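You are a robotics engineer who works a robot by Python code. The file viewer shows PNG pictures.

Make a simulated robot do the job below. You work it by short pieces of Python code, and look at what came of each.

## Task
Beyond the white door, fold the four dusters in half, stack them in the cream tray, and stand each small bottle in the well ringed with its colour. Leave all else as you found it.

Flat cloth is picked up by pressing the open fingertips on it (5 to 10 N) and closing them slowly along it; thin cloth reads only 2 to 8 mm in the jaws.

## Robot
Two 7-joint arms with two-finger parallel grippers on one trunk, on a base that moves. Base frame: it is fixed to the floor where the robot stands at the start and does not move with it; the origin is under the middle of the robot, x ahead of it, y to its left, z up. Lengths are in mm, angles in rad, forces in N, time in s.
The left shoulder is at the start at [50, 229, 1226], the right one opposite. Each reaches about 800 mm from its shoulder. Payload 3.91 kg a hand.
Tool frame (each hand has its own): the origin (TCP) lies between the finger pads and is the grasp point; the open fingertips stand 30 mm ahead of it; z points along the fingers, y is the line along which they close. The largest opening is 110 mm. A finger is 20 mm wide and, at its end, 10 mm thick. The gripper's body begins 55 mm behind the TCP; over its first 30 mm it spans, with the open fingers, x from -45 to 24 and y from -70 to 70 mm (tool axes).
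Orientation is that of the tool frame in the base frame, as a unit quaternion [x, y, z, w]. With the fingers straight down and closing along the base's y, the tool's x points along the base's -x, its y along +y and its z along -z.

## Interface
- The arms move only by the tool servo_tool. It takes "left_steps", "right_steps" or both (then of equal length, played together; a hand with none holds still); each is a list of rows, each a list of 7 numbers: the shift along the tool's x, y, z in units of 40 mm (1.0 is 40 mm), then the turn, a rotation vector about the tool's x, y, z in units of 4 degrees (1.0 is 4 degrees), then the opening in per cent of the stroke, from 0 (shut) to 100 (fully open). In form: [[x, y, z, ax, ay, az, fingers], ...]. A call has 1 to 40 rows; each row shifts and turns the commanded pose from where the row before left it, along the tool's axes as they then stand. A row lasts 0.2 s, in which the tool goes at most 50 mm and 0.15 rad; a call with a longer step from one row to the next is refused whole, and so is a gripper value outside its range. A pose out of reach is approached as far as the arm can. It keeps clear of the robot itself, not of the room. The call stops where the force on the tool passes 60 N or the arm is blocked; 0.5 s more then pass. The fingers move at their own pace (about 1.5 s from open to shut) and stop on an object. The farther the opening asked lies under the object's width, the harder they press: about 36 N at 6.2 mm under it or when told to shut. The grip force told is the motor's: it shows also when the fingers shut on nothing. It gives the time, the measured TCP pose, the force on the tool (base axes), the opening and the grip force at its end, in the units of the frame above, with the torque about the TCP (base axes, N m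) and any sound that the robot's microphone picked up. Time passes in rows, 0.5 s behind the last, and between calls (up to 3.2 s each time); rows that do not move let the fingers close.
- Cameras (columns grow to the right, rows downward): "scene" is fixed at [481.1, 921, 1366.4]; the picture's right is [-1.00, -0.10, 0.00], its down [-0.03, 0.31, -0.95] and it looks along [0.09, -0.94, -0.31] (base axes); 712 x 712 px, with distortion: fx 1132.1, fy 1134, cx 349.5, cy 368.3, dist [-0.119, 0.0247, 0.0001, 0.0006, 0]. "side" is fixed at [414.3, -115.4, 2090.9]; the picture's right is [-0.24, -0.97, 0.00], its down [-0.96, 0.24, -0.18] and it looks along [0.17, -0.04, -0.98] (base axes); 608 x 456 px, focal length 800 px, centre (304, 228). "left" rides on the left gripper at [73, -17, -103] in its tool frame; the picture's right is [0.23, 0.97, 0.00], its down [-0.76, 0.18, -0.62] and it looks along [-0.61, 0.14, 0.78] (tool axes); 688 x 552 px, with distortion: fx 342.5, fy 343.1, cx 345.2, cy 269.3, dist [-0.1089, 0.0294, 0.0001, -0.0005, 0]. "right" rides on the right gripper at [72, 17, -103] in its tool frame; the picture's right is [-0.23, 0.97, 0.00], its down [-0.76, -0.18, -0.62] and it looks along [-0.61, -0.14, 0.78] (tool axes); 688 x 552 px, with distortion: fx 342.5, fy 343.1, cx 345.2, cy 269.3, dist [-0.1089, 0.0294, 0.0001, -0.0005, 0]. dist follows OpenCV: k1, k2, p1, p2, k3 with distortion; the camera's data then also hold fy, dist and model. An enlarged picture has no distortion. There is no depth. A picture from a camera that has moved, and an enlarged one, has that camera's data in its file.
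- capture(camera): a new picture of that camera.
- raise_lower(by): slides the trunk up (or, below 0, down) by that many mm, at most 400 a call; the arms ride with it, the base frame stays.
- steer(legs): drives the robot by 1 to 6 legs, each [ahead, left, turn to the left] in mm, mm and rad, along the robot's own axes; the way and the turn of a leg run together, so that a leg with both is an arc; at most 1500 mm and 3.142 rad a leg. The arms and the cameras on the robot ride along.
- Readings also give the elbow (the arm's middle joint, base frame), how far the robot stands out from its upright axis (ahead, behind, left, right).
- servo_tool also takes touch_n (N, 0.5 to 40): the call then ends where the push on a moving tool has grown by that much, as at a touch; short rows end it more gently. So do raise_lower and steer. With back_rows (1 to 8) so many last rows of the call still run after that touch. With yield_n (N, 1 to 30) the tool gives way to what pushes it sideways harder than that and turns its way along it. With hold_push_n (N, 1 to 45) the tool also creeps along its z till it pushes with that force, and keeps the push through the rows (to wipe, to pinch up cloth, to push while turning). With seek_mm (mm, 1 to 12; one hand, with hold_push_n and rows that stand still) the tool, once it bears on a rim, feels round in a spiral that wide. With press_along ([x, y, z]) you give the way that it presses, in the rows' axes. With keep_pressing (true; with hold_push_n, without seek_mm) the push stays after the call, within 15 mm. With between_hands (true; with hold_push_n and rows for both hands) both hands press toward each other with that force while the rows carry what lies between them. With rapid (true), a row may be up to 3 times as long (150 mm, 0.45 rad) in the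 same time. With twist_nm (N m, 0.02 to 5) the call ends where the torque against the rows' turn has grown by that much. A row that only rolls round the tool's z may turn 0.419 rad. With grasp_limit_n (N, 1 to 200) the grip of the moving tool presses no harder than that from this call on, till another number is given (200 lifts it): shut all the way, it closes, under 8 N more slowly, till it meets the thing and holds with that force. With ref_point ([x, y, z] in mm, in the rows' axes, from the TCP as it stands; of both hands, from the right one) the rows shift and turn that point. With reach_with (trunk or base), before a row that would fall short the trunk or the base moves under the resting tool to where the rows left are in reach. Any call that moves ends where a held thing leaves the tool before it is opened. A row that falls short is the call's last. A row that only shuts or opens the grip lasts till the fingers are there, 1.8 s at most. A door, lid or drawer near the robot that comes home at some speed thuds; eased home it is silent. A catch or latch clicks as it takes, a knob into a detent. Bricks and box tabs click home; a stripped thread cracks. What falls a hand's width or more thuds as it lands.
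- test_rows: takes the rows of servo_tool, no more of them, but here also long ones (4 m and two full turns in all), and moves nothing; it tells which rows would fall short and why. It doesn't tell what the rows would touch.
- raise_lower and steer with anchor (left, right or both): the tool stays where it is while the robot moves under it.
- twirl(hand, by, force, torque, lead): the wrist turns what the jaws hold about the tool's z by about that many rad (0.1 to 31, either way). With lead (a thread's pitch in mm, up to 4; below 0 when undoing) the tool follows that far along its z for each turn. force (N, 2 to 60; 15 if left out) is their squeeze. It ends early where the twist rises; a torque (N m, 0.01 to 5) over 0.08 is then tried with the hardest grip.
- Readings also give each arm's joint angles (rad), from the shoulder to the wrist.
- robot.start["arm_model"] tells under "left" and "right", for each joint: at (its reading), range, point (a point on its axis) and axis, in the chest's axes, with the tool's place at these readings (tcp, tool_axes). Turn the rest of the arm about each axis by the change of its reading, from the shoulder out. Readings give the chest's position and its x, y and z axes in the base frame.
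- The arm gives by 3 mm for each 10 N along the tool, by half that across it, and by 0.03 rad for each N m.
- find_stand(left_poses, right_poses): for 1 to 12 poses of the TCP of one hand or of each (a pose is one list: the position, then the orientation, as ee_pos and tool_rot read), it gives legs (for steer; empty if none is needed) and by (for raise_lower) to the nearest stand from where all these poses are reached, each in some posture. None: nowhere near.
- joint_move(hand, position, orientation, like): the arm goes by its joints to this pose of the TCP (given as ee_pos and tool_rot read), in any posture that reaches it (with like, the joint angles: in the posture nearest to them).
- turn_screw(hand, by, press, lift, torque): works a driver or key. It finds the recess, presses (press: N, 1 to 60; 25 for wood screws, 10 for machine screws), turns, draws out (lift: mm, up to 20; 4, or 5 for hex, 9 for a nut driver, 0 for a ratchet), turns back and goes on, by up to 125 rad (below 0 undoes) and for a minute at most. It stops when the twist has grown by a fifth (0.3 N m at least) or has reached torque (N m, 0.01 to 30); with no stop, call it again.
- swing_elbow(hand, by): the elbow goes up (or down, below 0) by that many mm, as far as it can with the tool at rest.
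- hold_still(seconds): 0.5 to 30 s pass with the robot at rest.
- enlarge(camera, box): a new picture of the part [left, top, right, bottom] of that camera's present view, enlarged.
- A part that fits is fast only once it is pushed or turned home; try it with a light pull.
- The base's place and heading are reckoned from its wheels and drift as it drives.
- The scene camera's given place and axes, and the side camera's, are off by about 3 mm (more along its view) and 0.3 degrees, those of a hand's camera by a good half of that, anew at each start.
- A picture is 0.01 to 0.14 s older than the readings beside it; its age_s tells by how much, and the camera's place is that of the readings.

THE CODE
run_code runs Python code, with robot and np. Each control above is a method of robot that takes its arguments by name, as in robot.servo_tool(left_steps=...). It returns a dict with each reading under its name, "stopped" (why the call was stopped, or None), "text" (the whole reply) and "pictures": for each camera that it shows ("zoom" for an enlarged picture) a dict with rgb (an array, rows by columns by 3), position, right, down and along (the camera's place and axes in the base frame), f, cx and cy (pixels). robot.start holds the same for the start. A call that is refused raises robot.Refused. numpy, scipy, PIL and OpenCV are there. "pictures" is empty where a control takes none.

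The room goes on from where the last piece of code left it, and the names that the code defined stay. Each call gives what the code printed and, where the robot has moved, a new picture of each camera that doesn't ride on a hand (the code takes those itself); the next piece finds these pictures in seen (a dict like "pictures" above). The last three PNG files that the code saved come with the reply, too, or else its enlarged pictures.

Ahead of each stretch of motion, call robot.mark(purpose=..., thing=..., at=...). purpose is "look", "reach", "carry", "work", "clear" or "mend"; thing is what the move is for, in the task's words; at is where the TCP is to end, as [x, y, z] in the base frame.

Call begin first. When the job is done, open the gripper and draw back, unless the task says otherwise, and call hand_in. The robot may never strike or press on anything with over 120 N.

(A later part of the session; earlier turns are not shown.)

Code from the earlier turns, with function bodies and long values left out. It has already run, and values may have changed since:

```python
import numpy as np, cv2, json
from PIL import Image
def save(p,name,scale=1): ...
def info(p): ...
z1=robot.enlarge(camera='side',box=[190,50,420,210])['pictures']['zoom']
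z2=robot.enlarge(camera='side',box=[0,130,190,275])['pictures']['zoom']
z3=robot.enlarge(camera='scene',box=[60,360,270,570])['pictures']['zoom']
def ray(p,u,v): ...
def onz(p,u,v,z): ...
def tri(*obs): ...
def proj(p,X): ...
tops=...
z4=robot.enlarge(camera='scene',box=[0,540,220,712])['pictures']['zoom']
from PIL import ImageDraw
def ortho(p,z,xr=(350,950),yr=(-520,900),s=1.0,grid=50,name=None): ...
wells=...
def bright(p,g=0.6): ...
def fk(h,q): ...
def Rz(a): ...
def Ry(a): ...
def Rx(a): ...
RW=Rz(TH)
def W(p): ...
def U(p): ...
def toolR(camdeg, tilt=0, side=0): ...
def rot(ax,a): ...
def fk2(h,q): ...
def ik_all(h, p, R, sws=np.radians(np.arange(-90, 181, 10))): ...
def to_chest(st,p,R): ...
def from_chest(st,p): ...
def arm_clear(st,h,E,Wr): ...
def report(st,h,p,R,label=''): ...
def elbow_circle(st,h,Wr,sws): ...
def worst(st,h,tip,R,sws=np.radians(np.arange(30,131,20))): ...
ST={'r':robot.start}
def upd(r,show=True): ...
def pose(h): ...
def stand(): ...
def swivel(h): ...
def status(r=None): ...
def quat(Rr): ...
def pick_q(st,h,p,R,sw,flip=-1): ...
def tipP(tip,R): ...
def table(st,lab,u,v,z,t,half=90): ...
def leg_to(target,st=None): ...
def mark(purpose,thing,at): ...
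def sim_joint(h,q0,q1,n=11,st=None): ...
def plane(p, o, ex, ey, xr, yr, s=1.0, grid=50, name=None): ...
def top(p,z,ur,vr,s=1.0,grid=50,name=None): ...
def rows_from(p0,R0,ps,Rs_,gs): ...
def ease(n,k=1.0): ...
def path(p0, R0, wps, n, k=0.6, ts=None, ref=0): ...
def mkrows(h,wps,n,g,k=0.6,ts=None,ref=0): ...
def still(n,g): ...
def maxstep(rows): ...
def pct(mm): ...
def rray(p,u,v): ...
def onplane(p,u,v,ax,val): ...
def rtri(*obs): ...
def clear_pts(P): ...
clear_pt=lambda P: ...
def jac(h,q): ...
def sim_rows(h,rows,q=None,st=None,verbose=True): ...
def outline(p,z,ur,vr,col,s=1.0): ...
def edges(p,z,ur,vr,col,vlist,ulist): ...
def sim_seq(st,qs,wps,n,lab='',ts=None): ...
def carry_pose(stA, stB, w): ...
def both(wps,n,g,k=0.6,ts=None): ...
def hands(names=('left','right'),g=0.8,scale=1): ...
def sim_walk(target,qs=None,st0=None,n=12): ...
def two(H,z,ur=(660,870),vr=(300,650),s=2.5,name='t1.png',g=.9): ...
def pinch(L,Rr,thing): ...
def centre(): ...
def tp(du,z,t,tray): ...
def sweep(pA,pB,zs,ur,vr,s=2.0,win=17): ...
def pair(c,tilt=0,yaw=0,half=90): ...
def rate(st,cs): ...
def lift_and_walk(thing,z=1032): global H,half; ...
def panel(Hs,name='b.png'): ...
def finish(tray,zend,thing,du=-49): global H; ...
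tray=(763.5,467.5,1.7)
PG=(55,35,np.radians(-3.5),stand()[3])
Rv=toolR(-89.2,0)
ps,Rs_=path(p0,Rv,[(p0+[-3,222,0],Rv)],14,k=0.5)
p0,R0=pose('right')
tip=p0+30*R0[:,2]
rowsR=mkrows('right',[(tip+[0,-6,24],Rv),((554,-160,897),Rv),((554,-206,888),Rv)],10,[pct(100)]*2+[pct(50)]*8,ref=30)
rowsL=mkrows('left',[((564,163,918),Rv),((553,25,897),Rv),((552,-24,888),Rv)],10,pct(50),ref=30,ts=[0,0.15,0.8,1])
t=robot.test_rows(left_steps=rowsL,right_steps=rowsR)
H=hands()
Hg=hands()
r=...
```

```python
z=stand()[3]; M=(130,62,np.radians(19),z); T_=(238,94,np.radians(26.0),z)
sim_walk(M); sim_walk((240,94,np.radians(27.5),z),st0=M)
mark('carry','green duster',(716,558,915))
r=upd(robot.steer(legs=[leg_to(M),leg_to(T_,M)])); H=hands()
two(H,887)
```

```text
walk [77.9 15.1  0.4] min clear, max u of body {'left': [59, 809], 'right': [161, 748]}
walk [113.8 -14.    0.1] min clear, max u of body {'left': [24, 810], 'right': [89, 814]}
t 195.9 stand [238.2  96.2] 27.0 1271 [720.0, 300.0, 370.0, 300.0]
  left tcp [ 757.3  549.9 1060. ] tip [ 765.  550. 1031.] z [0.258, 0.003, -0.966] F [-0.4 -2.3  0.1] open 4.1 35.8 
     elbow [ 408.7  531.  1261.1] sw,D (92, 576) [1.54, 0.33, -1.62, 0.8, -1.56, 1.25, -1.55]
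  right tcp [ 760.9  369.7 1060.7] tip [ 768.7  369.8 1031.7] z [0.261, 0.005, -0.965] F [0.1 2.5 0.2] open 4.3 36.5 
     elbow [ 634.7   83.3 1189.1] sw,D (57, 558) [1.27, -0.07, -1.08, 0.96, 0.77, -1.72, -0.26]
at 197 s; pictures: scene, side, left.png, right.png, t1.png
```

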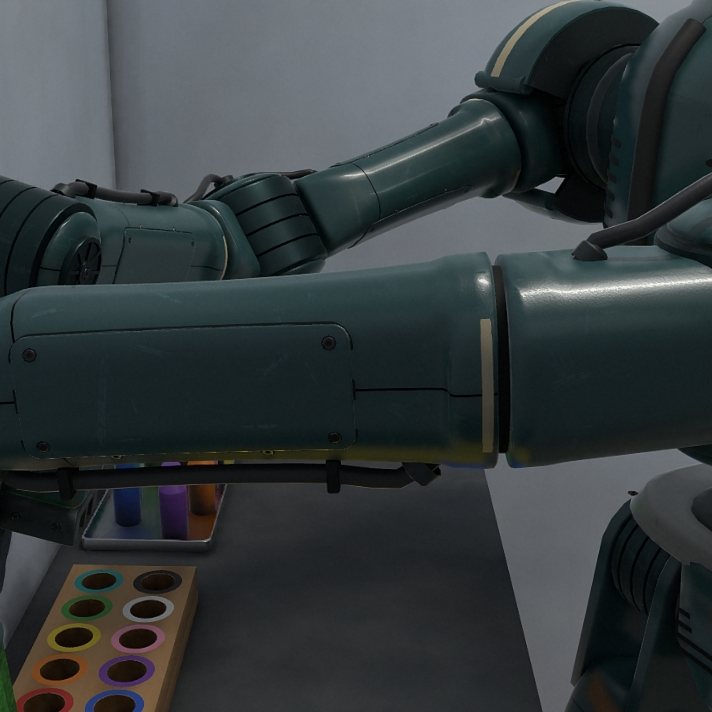

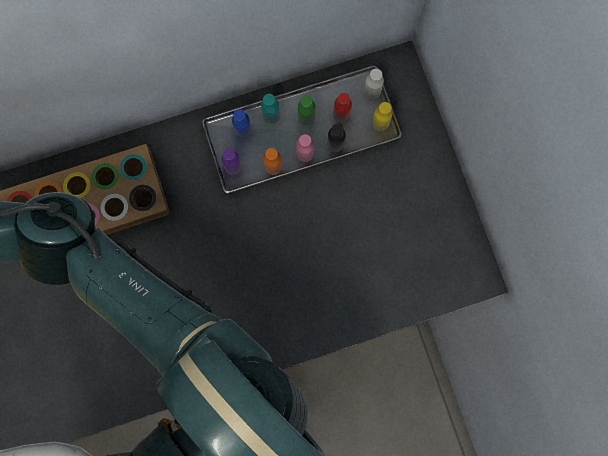

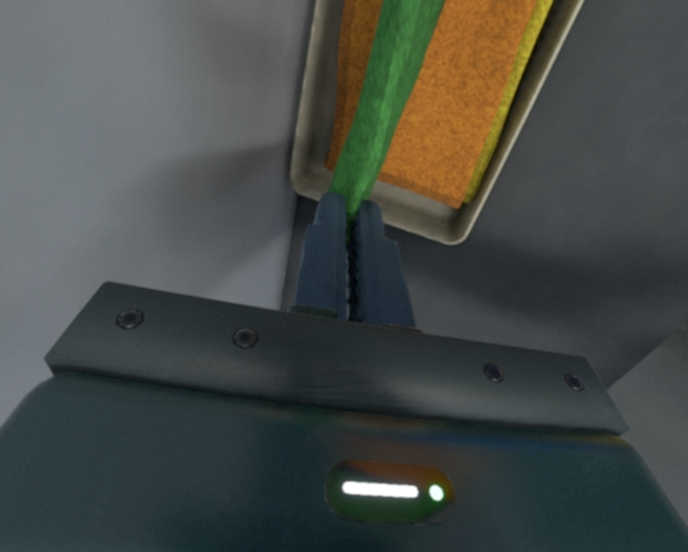

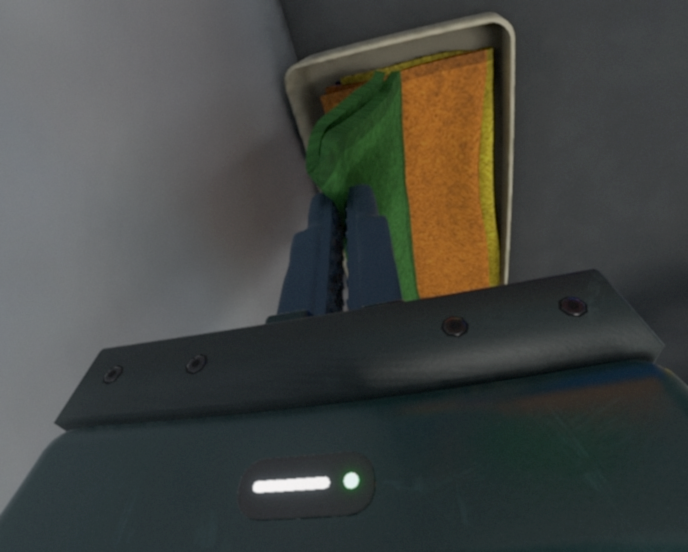

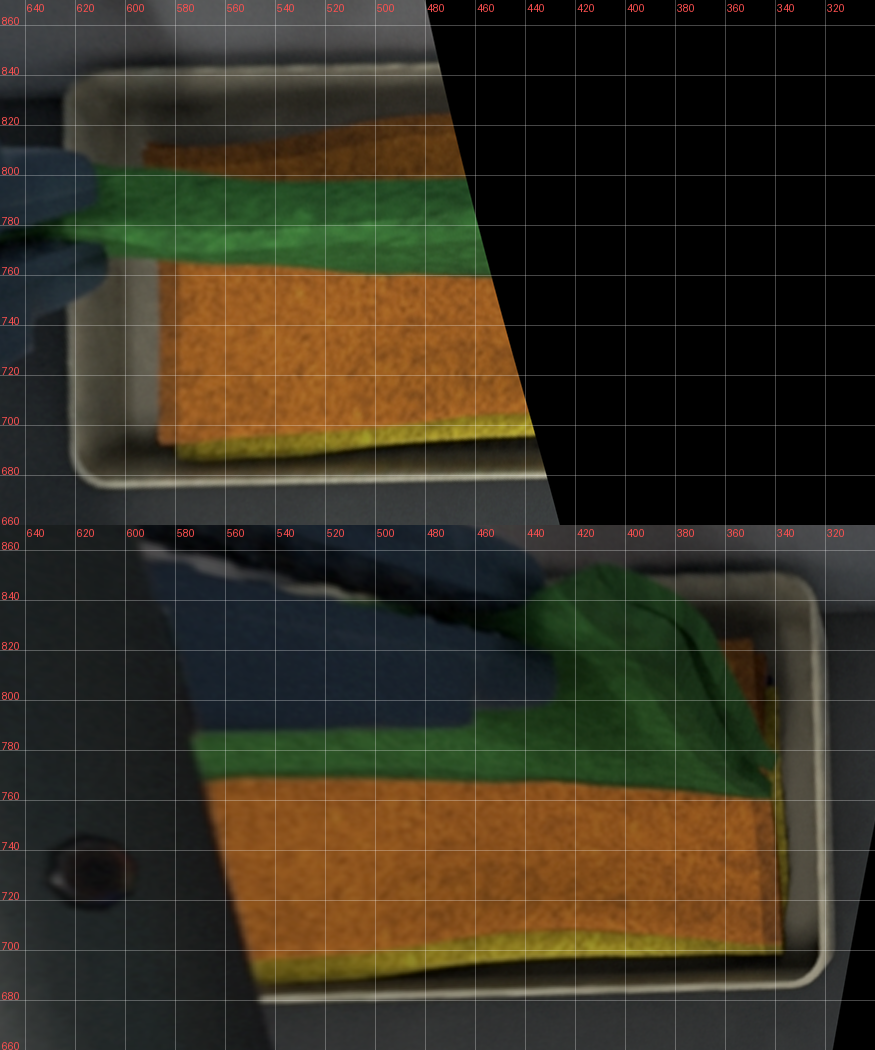

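```python
tray=(763.5,469,1.7); half=89.5
rows=both([tp(32,1012,23,tray),tp(59,996,30,tray)],8,0,k=0.8); sim_rows('left',rows['left_steps'])
r=upd(robot.servo_tool(**rows),False); Ha=hands()
rows=both([tp(59,982,30,tray),tp(46,976,25,tray),tp(24,967,19,tray),tp(-5,947,13,tray)],11,0,k=0.4); sim_rows('left',rows['left_steps'])
r=upd(robot.servo_tool(**rows)); H=hands(); panel([Ha,H])
zz=robot.enlarge(camera='right',box=[200,40,420,220])['pictures']['zoom']; save(bright(zz,.6),'zz.png')
two(H,873)
```

```text
sim left [1.43, 0.29, -1.58, 0.71, -1.61, 0.91, -1.6] E [ 414.3  520.8 1227.5] min clear 22 min margin 0.67 D 586
sim left [1.4, 0.29, -1.63, 0.69, -1.58, 1.15, -1.6] E [ 413.8  520.  1219.5] min clear 34 min margin 0.61 D 587
  > left joints allow a turn about the tool's z of: [1.396, -4.538]
  > right joints allow a turn about the tool's z of: [3.491, -2.793]
t 204.2 stand [238.3  96.4] 27.0 1271 [710.0, 300.0, 360.0, 300.0]
  left tcp [748.5 558.7 976. ] tip [755.5 558.8 946.8] z [0.232, 0.004, -0.973] F [-0.4 -0.9  0. ] open 4.1 36.1 
     elbow [ 412.   521.6 1219.1] sw,D (93, 586) [1.4, 0.3, -1.63, 0.71, -1.58, 1.14, -1.6]
  right tcp [754.4 379.6 976.6] tip [761.3 379.9 947.4] z [0.232, 0.01, -0.973] F [0.2 1.3 0.9] open 4.3 35.6 
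     elbow [ 614.2   93.  1155.9] sw,D (54, 575) [1.16, -0.12, -1.12, 0.82, 0.71, -1.56, -0.31]
at 204 s; pictures: scene, side, b.png, zz.png, t1.png
```

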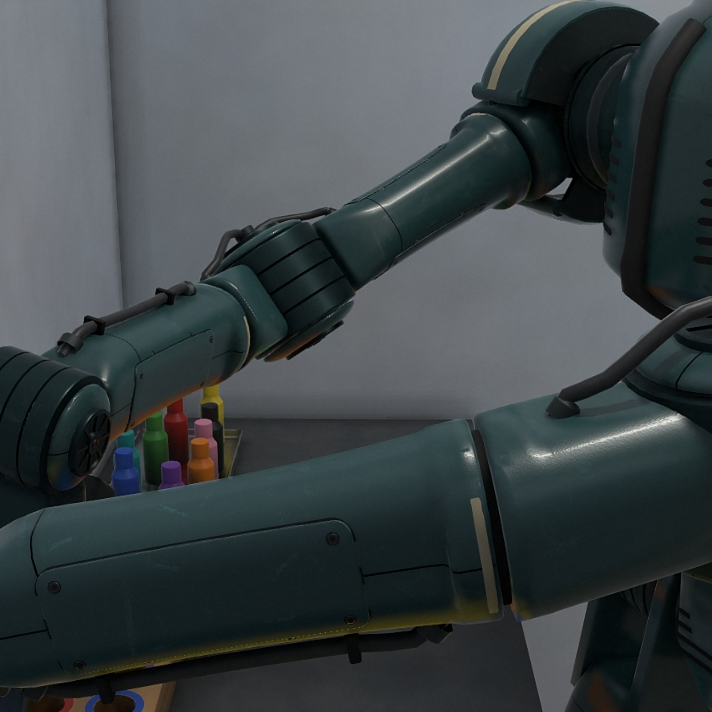

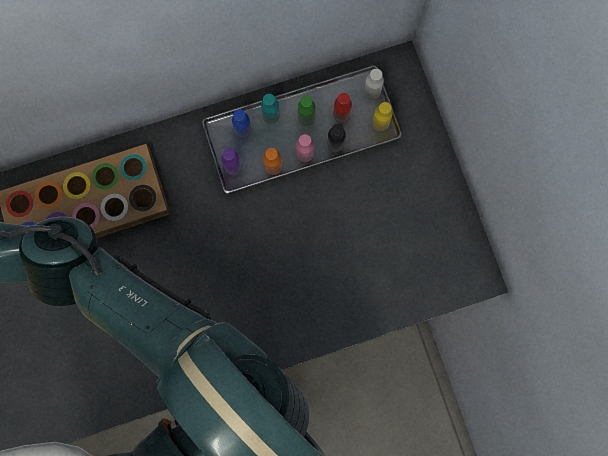

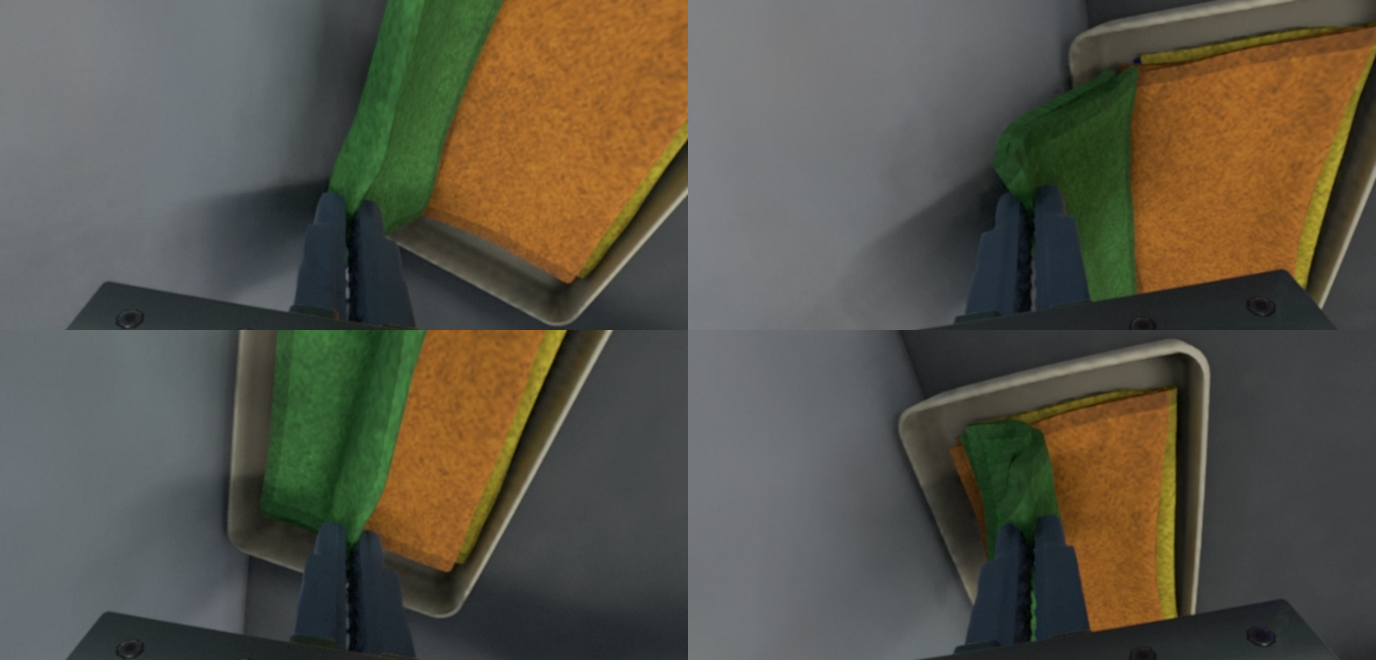

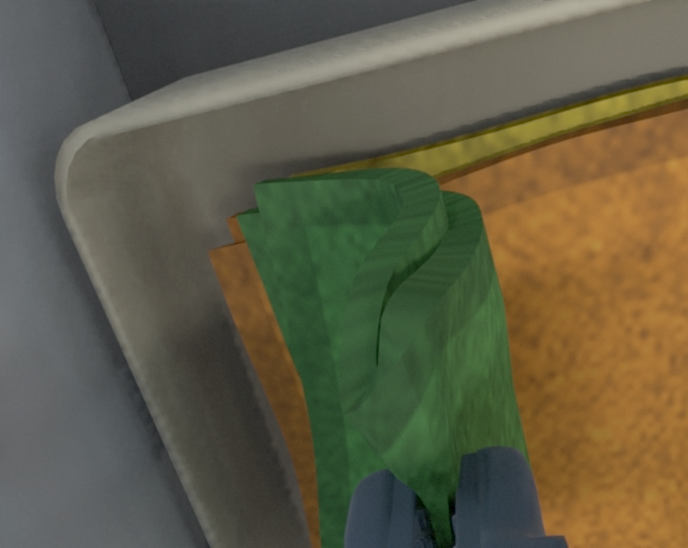

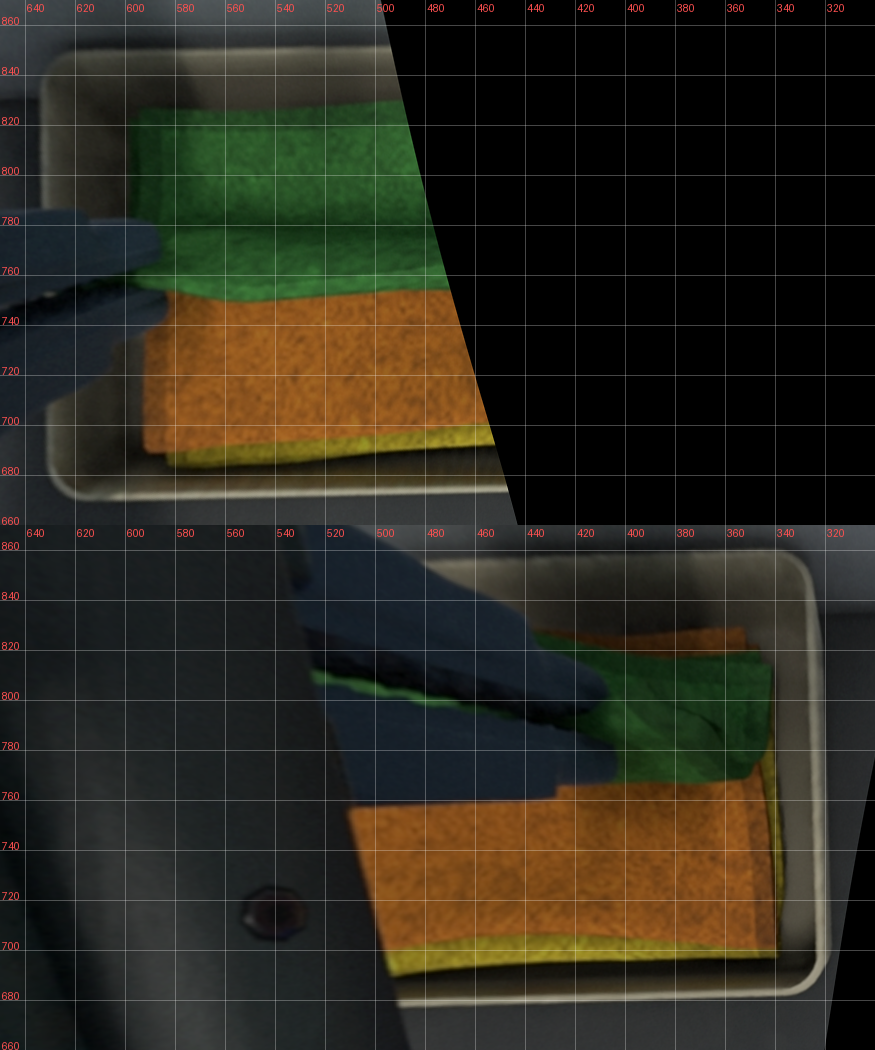

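```python
finish(tray,885,'green duster',du=-47); two(H,877)
```

```text
sim left [1.31, 0.32, -1.67, 0.73, -1.6, 1.15, -1.59] E [ 401.9  524.8 1193. ] min clear 19 min margin 0.68 D 584
  > left joints allow a turn about the tool's z of: [1.396, -4.538]
  > right joints allow a turn about the tool's z of: [3.491, -2.793]
t 206.2 stand [238.2  96.2] 27.0 1271 [680.0, 300.0, 370.0, 300.0]
  left tcp [710.3 558.2 915.7] tip [713.8 558.3 885.9] z [0.116, 0.003, -0.993] F [-0.4 -1.4  0.5] open 4.1 36.1 
     elbow [ 403.4  524.4 1192.9] sw,D (95, 585) [1.31, 0.32, -1.67, 0.72, -1.6, 1.15, -1.59]
  right tcp [714.8 378.9 915.3] tip [718.4 379.1 885.5] z [0.122, 0.005, -0.993] F [-0.1  1.6  2. ] open 4.3 36.3 
     elbow [ 596.3   93.6 1126.1] sw,D (51, 579) [1.04, -0.15, -1.11, 0.79, 0.72, -1.5, -0.3]
  > left joints allow a turn about the tool's z of: [1.396, -4.538]
  > right joints allow a turn about the tool's z of: [3.491, -2.793]
t 208.4 stand [238.5  96.3] 27.0 1271 [690.0, 300.0, 360.0, 300.0]
  left tcp [716.7 557.9 945.4] tip [719.1 558.2 915.5] z [0.079, 0.009, -0.997] F [-0.1  0.   0. ] open 33.8 0.0 
     elbow [ 412.7  518.8 1207.9] sw,D (94, 588) [1.37, 0.29, -1.66, 0.69, -1.58, 1.24, -1.6]
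  right tcp [722.4 379.8 945. ] tip [724.9 379.9 915.1] z [0.085, 0.003, -0.996] F [ 0.3 -0.1  0.5] open 34.0 0.0 
     elbow [ 602.7   97.2 1141.3] sw,D (50, 579) [1.1, -0.15, -1.07, 0.78, 0.76, -1.57, -0.33]
at 208 s; pictures: scene, side, right.png, b.png, t1.png
```

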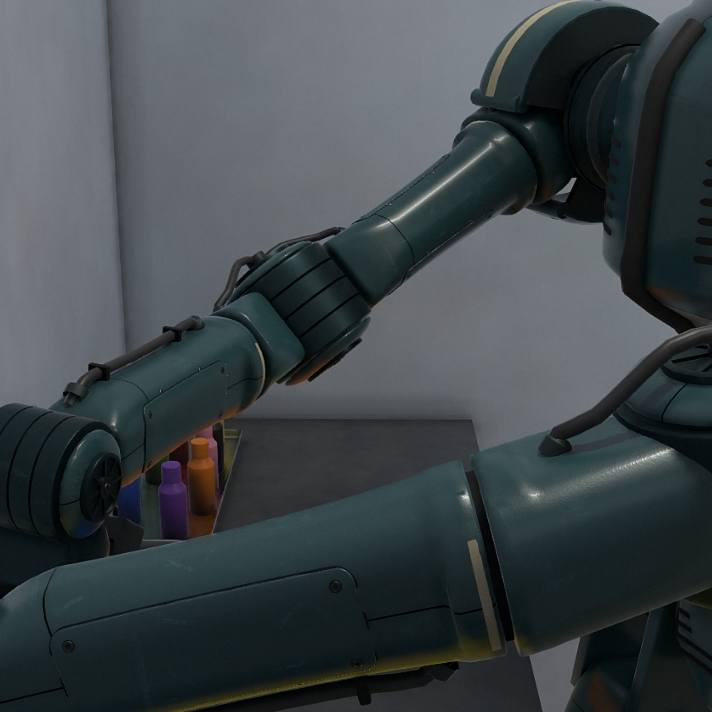

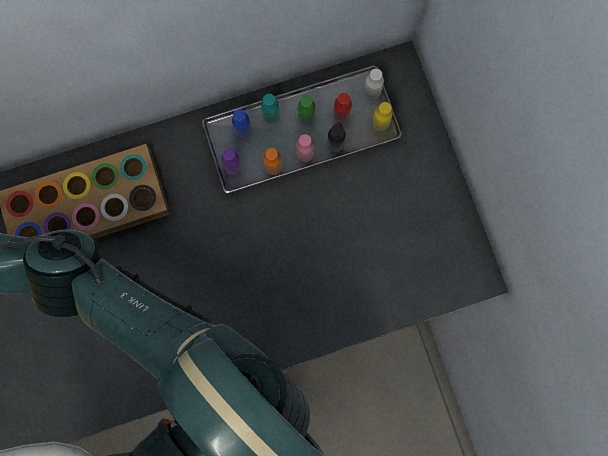

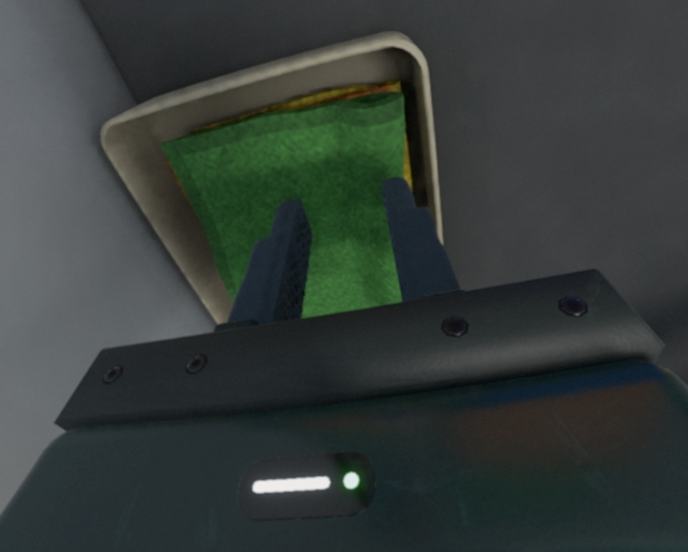

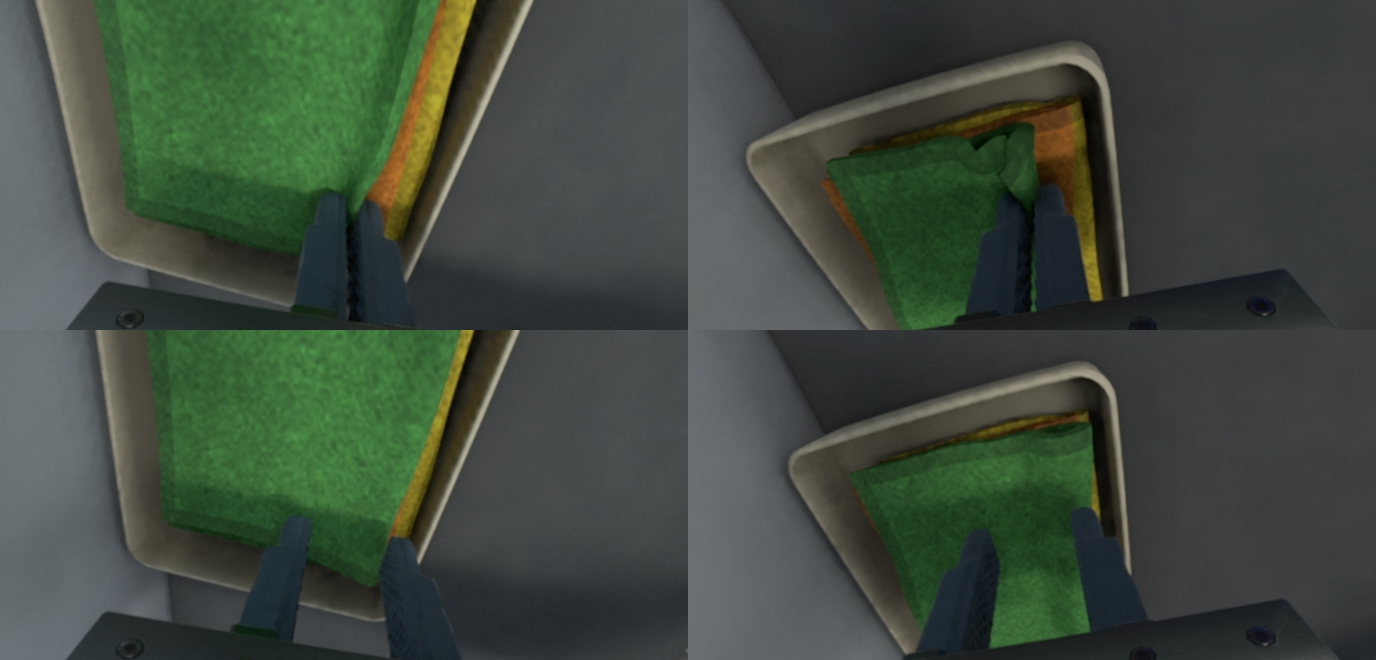

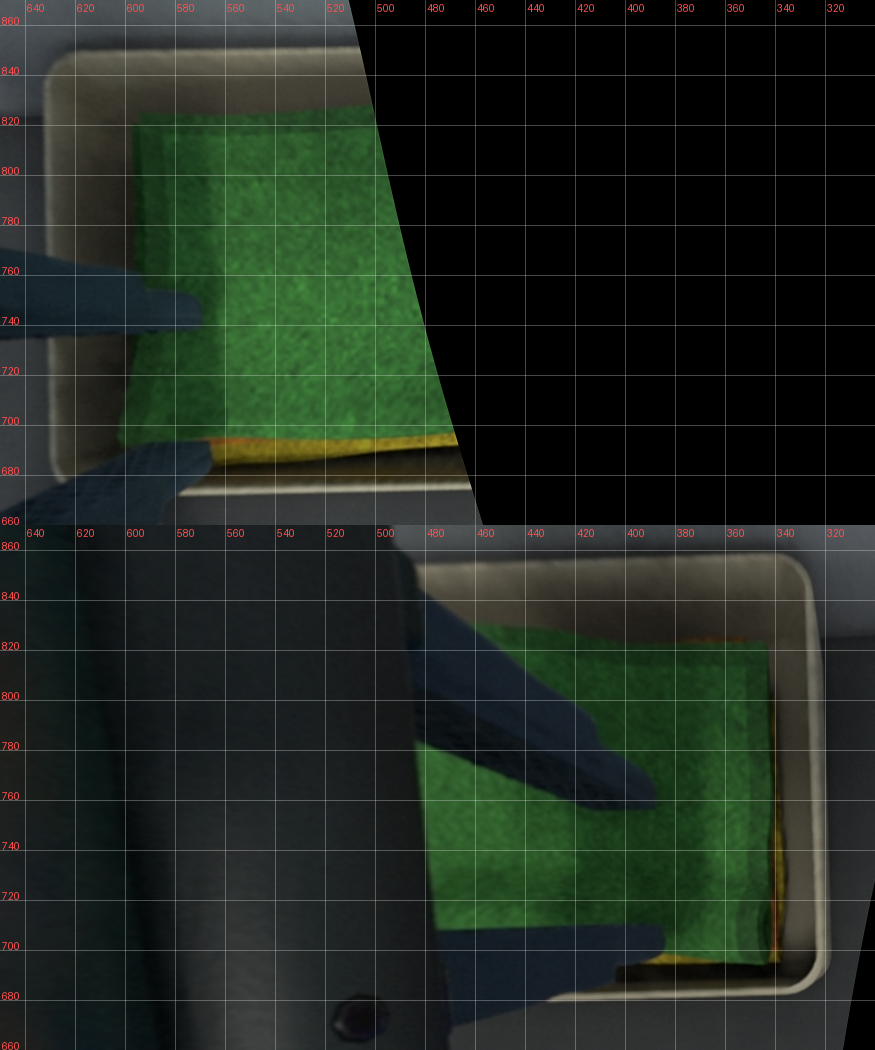

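```python
BT={k:rtri((z1,*a),(z3,*b))[0] for k,(a,b) in tops.items()}
WL={k:rtri((z2,*a),(z4,*b))[0] for k,(a,b) in wells.items()}
for k in BT: print(k,BT[k],WL[k])
def circle(c,r,n=60):
    a=np.linspace(0,2*np.pi,n); return np.array(c)+r*np.stack([np.cos(a),np.sin(a),0*a],1)
def overlay(p,curves,name,scale=1,g=.7):
    I=Image.fromarray(bright(p,g)['rgb']); I=I.resize((int(I.width*scale),int(I.height*scale)),Image.BICUBIC); D=ImageDraw.Draw(I)
    for c,col in curves:
        uv=(proj(p,np.array(c)@RW.T)+0.5)*scale-0.5
        for x,y in uv: D.ellipse([x-.6,y-.6,x+.6,y+.6],fill=col)
    if name: I.save(name)
    return I
def near(p,X,pix):
    # shift X within the picture plane so that it projects at pix
    o,d=rray(p,*pix); return o+d*((X-o)@d)
cv=[]
for k in('purple','blue','orange'):
    c=near(z3,BT[k],tops[k][1])
    for dz,r_ in((0,9.5),(-19,9.5),(-29,14),(-81,14)): cv.append((circle(c+[0,0,dz],r_),(255,255,0)))
overlay(z3,cv,'a.png',1.5)
cv=[]
for k in WL:
    c=near(z4,WL[k],wells[k][1]); cv+= [(circle(c,15.5),(255,255,255)),(circle(c,21.5),(255,255,255))]
overlay(z4,cv,'b.png',1.5)
```

```text
purple [ 744.5 -142.   928. ] [734.8 143.4 877.8]
blue [ 799.2 -176.3  927.9] [734.9 189.1 877.3]
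teal [ 807.6 -225.9  928.3] [787.    6.1 878.6]
orange [ 725.2 -203.5  928.2] [786.8 143.5 877.9]
pink [ 729.3 -257.6  928.7] [735.1  97.4 878. ]
green [ 786.7 -279.   928.7] [787.1  51.9 878.7]
black [ 729.5 -309.7  929. ] [735.1   6.  879.2]
red [ 773.1 -334.6  928.4] [786.8 189.5 877.7]
white [ 793.8 -393.8  928.8] [735.   51.7 878.6]
yellow [ 738.7 -389.1  928.9] [787.   97.8 878.2]
at 208 s; pictures: a.png, b.png
```

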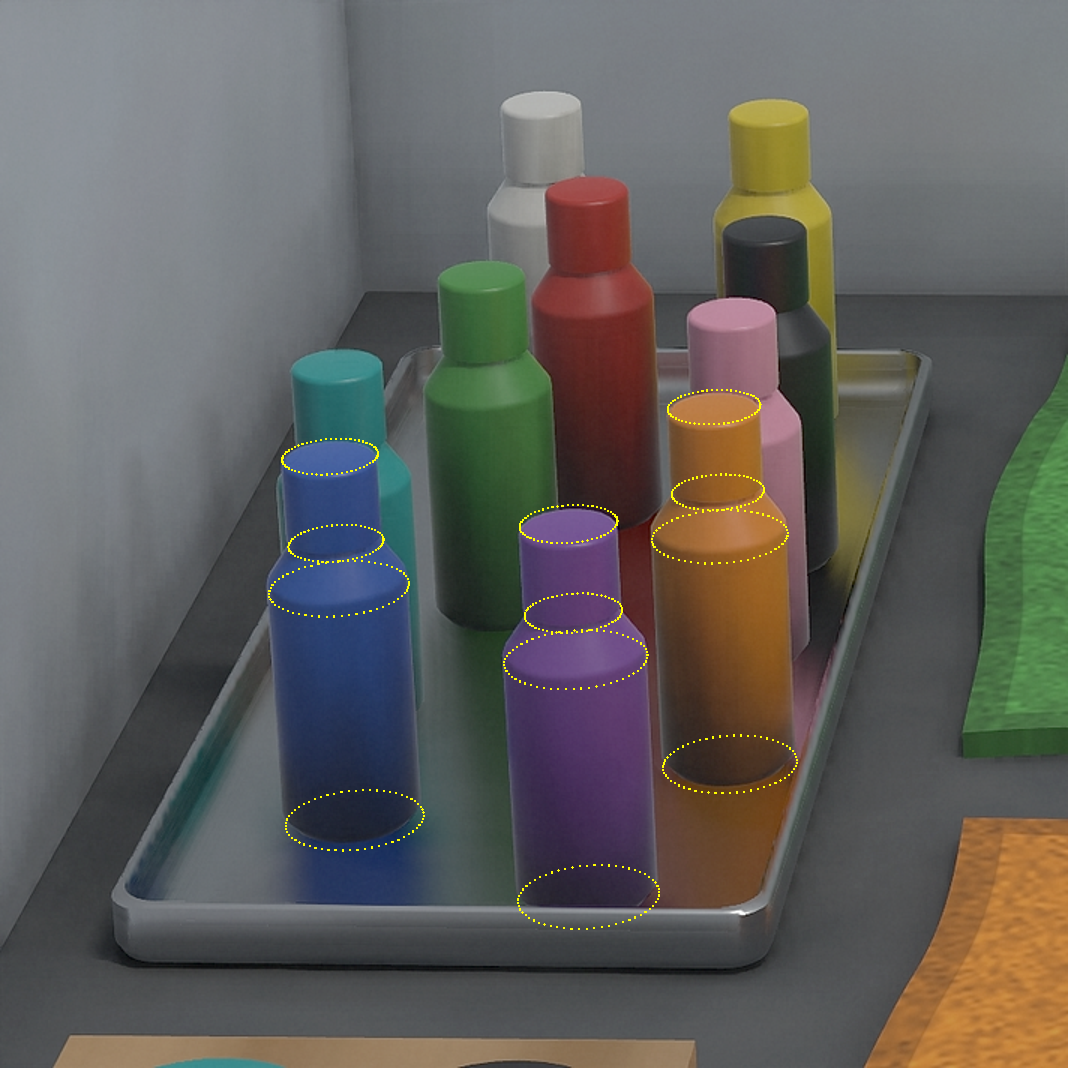

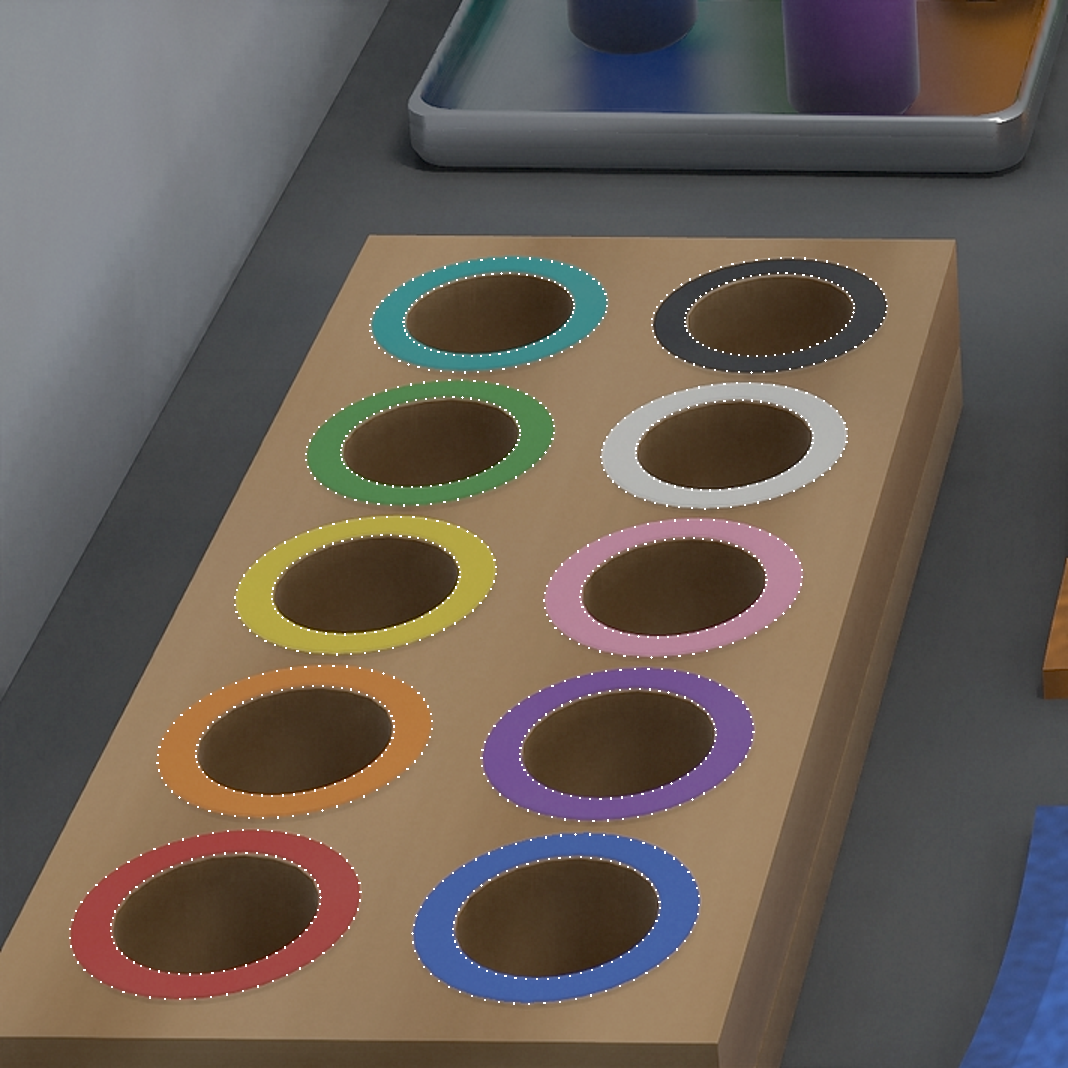

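```python
def rateB(st,t):
    R=toolR(180,t); c=1e9;m=9;Dm=0;Dn=1e9
    for P in [BT[k]+[0,0,-18+dz] for k in BT for dz in(0,100)]+[WL[k]+[0,0,z] for k in WL for z in(32,135)]:
        pc,Rc=to_chest(st,tipP(P,R),R); so=[s for s in ik_all('right',pc,Rc,np.radians((50,70))) if s['q'][5]<0]
        if not so: return None
        for s in so: c=min(c,arm_clear(st,'right',s['E'],s['Wr'])); m=min(m,s['m']); Dm=max(Dm,s['D']); Dn=min(Dn,s['D'])
    return round(c),round(float(m),2),round(Dn),round(Dm)
for t in (22,28):
  for st in [(160,120,9),(180,120,9),(190,130,5),(170,110,14),(200,120,12),(200,140,5),(180,100,10)]:
    print(t,st,rateB((st[0],st[1],np.radians(st[2]),1271),t))
```

```text
22 (160, 120, 9) (41, 0.24, 415, 574)
22 (180, 120, 9) (41, 0.2, 396, 558)
22 (190, 130, 5) (41, 0.21, 403, 564)
22 (170, 110, 14) (41, 0.19, 387, 550)
22 (200, 120, 12) (41, 0.14, 368, 535)
22 (200, 140, 5) (41, 0.19, 396, 562)
22 (180, 100, 10) (36, 0.19, 388, 555)
28 (160, 120, 9) (41, 0.28, 397, 560)
28 (180, 120, 9) (41, 0.24, 378, 544)
28 (190, 130, 5) (41, 0.25, 384, 551)
28 (170, 110, 14) (41, 0.22, 369, 536)
28 (200, 120, 12) (41, 0.17, 350, 522)
28 (200, 140, 5) (41, 0.23, 378, 548)
28 (180, 100, 10) (33, 0.23, 369, 542)
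at 208 s; pictures: none, as the robot has not moved
```

```python
status()
```

```text
t 208.4 stand [238.5  96.3] 27.0 1271 [690.0, 300.0, 360.0, 300.0]
  left tcp [716.7 557.9 945.4] tip [719.1 558.2 915.5] z [0.079, 0.009, -0.997] F [-0.1  0.   0. ] open 33.8 0.0 
     elbow [ 412.7  518.8 1207.9] sw,D (94, 588) [1.37, 0.29, -1.66, 0.69, -1.58, 1.24, -1.6]
  right tcp [722.4 379.8 945. ] tip [724.9 379.9 915.1] z [0.085, 0.003, -0.996] F [ 0.3 -0.1  0.5] open 34.0 0.0 
     elbow [ 602.7   97.2 1141.3] sw,D (50, 579) [1.1, -0.15, -1.07, 0.78, 0.76, -1.57, -0.33]
at 208 s; pictures: none, as the robot has not moved
```

```python
a=robot.capture(camera='scene')['pictures']['scene']; b=robot.capture(camera='side')['pictures']['side']
from PIL import Image
Image.fromarray(a['rgb']).save('/tmp/a.png'); Image.fromarray(b['rgb']).resize((1216,912)).save('/tmp/b.png')
print({k:v for k,v in a.items() if k!='rgb'})
```

```text
{'position': array([ 481.1,  921. , 1366.4]), 'right': array([-1. , -0.1,  0. ]), 'down': array([-0. ,  0.3, -0.9]), 'along': array([ 0.1, -0.9, -0.3]), 'f': 1132.1, 'cx': 349.5, 'cy': 368.3, 'fy': 1134.0, 'dist': array([-0.1,  0. ,  0. ,  0. ,  0. ]), 'model': 'radial', 'age_s': 0.038}
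at 208 s; pictures: a.png, b.png
```

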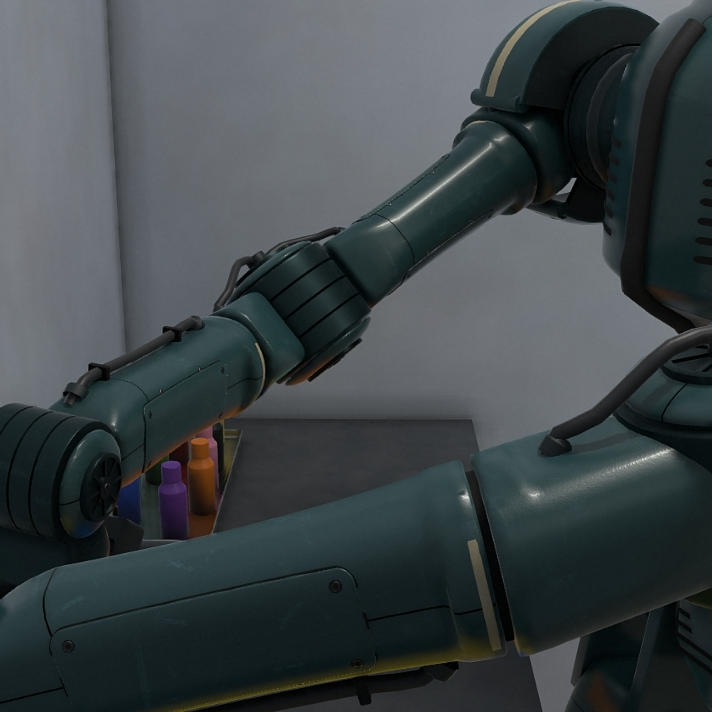

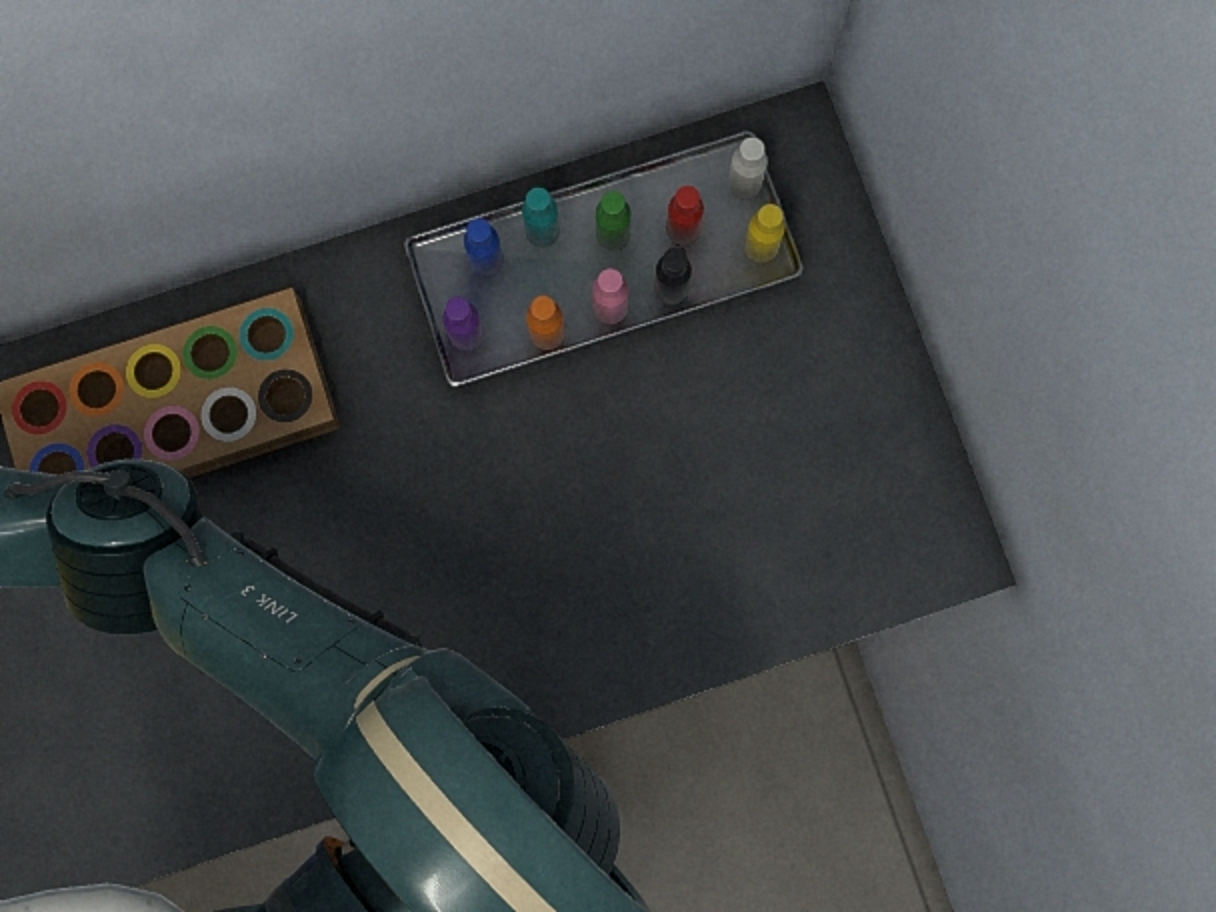

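```python
stA=stand(); stB=(160,120,np.radians(9),stA[3])
print(leg_to(stB))
for tipB,t in [((770,400,1150),30),((760,420,1120),30),((740,430,1100),25),((750,440,1080),20)]:
    w=carry_pose(stA,stB,{'left':(np.array(tipB,float),toolR(-90,t))})['left']
    print(tipB,'-> at A',w[0],np.round(w[1][:,2],2))
    rows=mkrows('left',[(pose('left')[0]+30*pose('left')[1][:,2]+[0,0,50],pose('left')[1]),w],10,pct(34),ref=30)
    q=sim_rows('left',rows)
    sim_walk(stB,{'left':q})
```

```text
[-67.5588032701399, 47.01443488423941, -0.3139203673205104]
(770, 400, 1150) -> at A [ 732.2  550.9 1150. ] [ 0.5  0.1 -0.9]
sim left [1.73, 0.62, -1.6, 1.4, -1.77, 1.23, -0.91] E [ 336.3  587.8 1312.1] min clear -34 min margin 0.69 D 493
walk [-67.6  47.   -0.3] min clear, max u of body {'left': [-35, 788]}
(760, 420, 1120) -> at A [ 716.5  566.9 1120. ] [ 0.5  0.1 -0.9]
sim left [1.68, 0.69, -1.62, 1.46, -1.8, 1.18, -0.91] E [ 318.5  599.3 1298. ] min clear -46 min margin 0.68 D 482
walk [-67.6  47.   -0.3] min clear, max u of body {'left': [-46, 778]}
(740, 430, 1100) -> at A [ 694.4  570.2 1100. ] [ 0.4  0.1 -0.9]
sim left [1.66, 0.72, -1.62, 1.47, -1.75, 1.23, -0.94] E [ 311.3  603.2 1293.1] min clear -50 min margin 0.68 D 479
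walk [-67.6  47.   -0.3] min clear, max u of body {'left': [-50, 767]}
(750, 440, 1080) -> at A [ 700.8  582.8 1080. ] [ 0.3  0.1 -0.9]
sim left [1.64, 0.65, -1.63, 1.31, -1.69, 1.26, -1.05] E [ 330.1  594.  1286.6] min clear -41 min margin 0.68 D 508
walk [-67.6  47.   -0.3] min clear, max u of body {'left': [-41, 786]}
at 208 s; pictures: none, as the robot has not moved
```

```python
Cs=U(a['position'])
tg=[WL[k]+[du,0,dz] for k in WL for du in(-22,22) for dz in(0,50)]
tb=[BT[k]+[0,0,dz] for k in BT for dz in(-30,20)]
def segd(P,A,B):
    t=np.clip(((P-A)@(B-A))/((B-A)@(B-A)),0,1); return np.linalg.norm(P-(A+t[:,None]*(B-A)),axis=1)
def sight(st,q,T):
    p,R,S,E,Wr=fk2('left',q)
    pts=[(S+(E-S)*t,62) for t in np.linspace(0,1,8)]+[(E+(Wr-E)*t,55) for t in np.linspace(0,1,10)]
    pts+=[(p+R@np.array([0,0,z]),45) for z in(-160,-130,-100)]+[(p+R@np.array([x,y,-70]),20) for x in(-25,5) for y in(-50,0,50)]+[(p+R@np.array([73,-17,-115]),35)]+[(p+R@np.array([0,y,z]),14) for y in(-25,25) for z in(-30,0,20)]
    P=np.array([from_chest(st,x) for x,_ in pts]); r=np.array([r for _,r in pts])
    return min((segd(P,Cs,t)-r).min() for t in T)
pl,Rl=pose('left'); tl=pl+30*Rl[:,2]
for tip,t in [((735,520,1100),5),((745,520,1110),5),((760,520,1120),10),((770,520,1130),12),((750,535,1120),8),((750,535,1150),8),((760,500,1150),8),((740,500,1130),3)]:
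    w=(np.array(tip,float),toolR(-88.3,t))
    rows=mkrows('left',[(tl+[3,-2,50],Rl),w],8,pct(34),ref=30)
    print(tip,t); q=sim_rows('left',rows); sim_walk(stB,{'left':q}); print('   sight',round(sight(stB,q,tg)),round(sight(stB,q,tb)),'tipB',from_chest(stB,fk2('left',q)[0]+30*fk2('left',q)[1][:,2]))
```

```text
(735, 520, 1100) 5
sim left [1.67, 0.29, -1.6, 0.84, -1.51, 1.54, -1.46] E [ 415.4  522.7 1299.6] min clear 21 min margin 0.46 D 573
walk [-67.6  47.   -0.3] min clear, max u of body {'left': [33, 835]}
   sight 16 21 tipB [ 763.   369.7 1100.1]
(745, 520, 1110) 5
sim left [1.68, 0.24, -1.6, 0.74, -1.5, 1.56, -1.51] E [ 426.   508.7 1304. ] min clear 23 min margin 0.45 D 583
walk [-67.6  47.   -0.3] min clear, max u of body {'left': [46, 845]}
   sight 29 34 tipB [ 772.5  366.7 1110.1]
(760, 520, 1120) 10
sim left [1.69, 0.26, -1.58, 0.77, -1.52, 1.49, -1.5] E [ 422.2  513.1 1306.5] min clear 18 min margin 0.52 D 580
walk [-67.6  47.   -0.3] min clear, max u of body {'left': [44, 851]}
   sight 44 42 tipB [ 786.8  362.  1120.2]
(770, 520, 1130) 12
sim left [1.7, 0.24, -1.57, 0.73, -1.52, 1.47, -1.51] E [ 425.4  508.2 1310. ] min clear 16 min margin 0.53 D 583
walk [-67.6  47.   -0.3] min clear, max u of body {'left': [48, 858]}
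   sight 57 52 tipB [ 796.3  359.  1130.2]
(750, 535, 1120) 8
sim left [1.69, 0.26, -1.58, 0.73, -1.51, 1.53, -1.54] E [ 420.4  515.2 1307.2] min clear 19 min margin 0.48 D 583
walk [-67.6  47.   -0.3] min clear, max u of body {'left': [41, 850]}
   sight 41 42 tipB [ 781.9  379.4 1120.2]
(750, 535, 1150) 8
sim left [1.74, 0.24, -1.57, 0.69, -1.49, 1.58, -1.56] E [ 422.9  508.7 1321.8] min clear 19 min margin 0.43 D 587
walk [-67.6  47.   -0.3] min clear, max u of body {'left': [48, 850]}
   sight 56 60 tipB [ 781.8  379.4 1150.2]
(760, 500, 1150) 8
sim left [1.74, 0.19, -1.57, 0.71, -1.49, 1.58, -1.49] E [ 431.7  496.3 1322.7] min clear 21 min margin 0.43 D 585
walk [-67.6  47.   -0.3] min clear, max u of body {'left': [49, 848]}
   sight 58 61 tipB [ 780.6  343.  1150.2]
(740, 500, 1130) 3
sim left [1.72, 0.21, -1.59, 0.75, -1.49, 1.63, -1.47] E [ 429.4  501.7 1315. ] min clear 24 min margin 0.38 D 582
walk [-67.6  47.   -0.3] min clear, max u of body {'left': [50, 837]}
   sight 32 44 tipB [ 761.6  349.2 1130.1]
at 208 s; pictures: none, as the robot has not moved
```

```python
for st_ in [(160,120,9),(150,125,9),(145,130,9),(150,135,8),(150,120,11)]:
    s_=(st_[0],st_[1],np.radians(st_[2]),stA[3]); print(st_,rateB(s_,24))
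stB=(150,125,np.radians(9),stA[3])
print('now clear',arm_clear(stA,'left',*fk2('left',ST['r']['left_joint angles'])[3:]))
pr,Rr=pose('right'); tr=pr+30*Rr[:,2]
RB=toolR(180,24)
wl=(np.array((733,550,1130.)),toolR(-72,5))
wr=(np.array((735,320,1010.)),Rz(np.radians(18))@RB)
rowsL=mkrows('left',[(tl+[1,-1,50],Rl),wl],14,pct(34),ref=30)
rowsR=mkrows('right',[(tr+[0,-2,30],Rr),wr],14,pct(34),ref=30,ts=[0,.22,1])
qL=sim_rows('left',rowsL); qR=sim_rows('right',rowsR); print(maxstep(rowsL),maxstep(rowsR))
sim_walk(stB,{'left':qL,'right':qR})
print('sight',round(sight(stB,qL,tg)),round(sight(stB,qL,tb)))
for h,q in(('left',qL),('right',qR)): print(h,from_chest(stB,fk2(h,q)[0]+30*fk2(h,q)[1][:,2]),from_chest(stB,fk2(h,q)[3]))
print(robot.test_rows(left_steps=rowsL,right_steps=rowsR)['text'])
```

```text
(160, 120, 9) (41, 0.25, 409, 569)
(150, 125, 9) (41, 0.27, 420, 579)
(145, 130, 9) (41, 0.28, 426, 586)
(150, 135, 8) (41, 0.28, 426, 587)
(150, 120, 11) (41, 0.26, 412, 572)
now clear 31.58851454580828
sim left [1.71, 0.28, -1.59, 0.71, -1.49, 1.6, -1.29] E [ 416.4  519.  1313.3] min clear 17 min margin 0.41 D 585
sim right [0.9, 0.08, -0.87, 1.55, 0.38, -1.85, 1.03] E [ 613.8   20.8 1087.1] min clear 94 min margin 0.15 D 463
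(np.float64(19.9), np.float64(0.034)) (np.float64(10.7), np.float64(0.157))
walk [-75.6  54.9  -0.3] min clear, max u of body {'left': [37, 823], 'right': [151, 762]}
sight 27 34
left [ 760.3  403.9 1130.1] [ 449.8  472.1 1313.3]
right [ 690.5  184.7 1009.9] [ 483.7  -62.7 1087.1]
every row is in reach
at 208 s; pictures: scene, side
```

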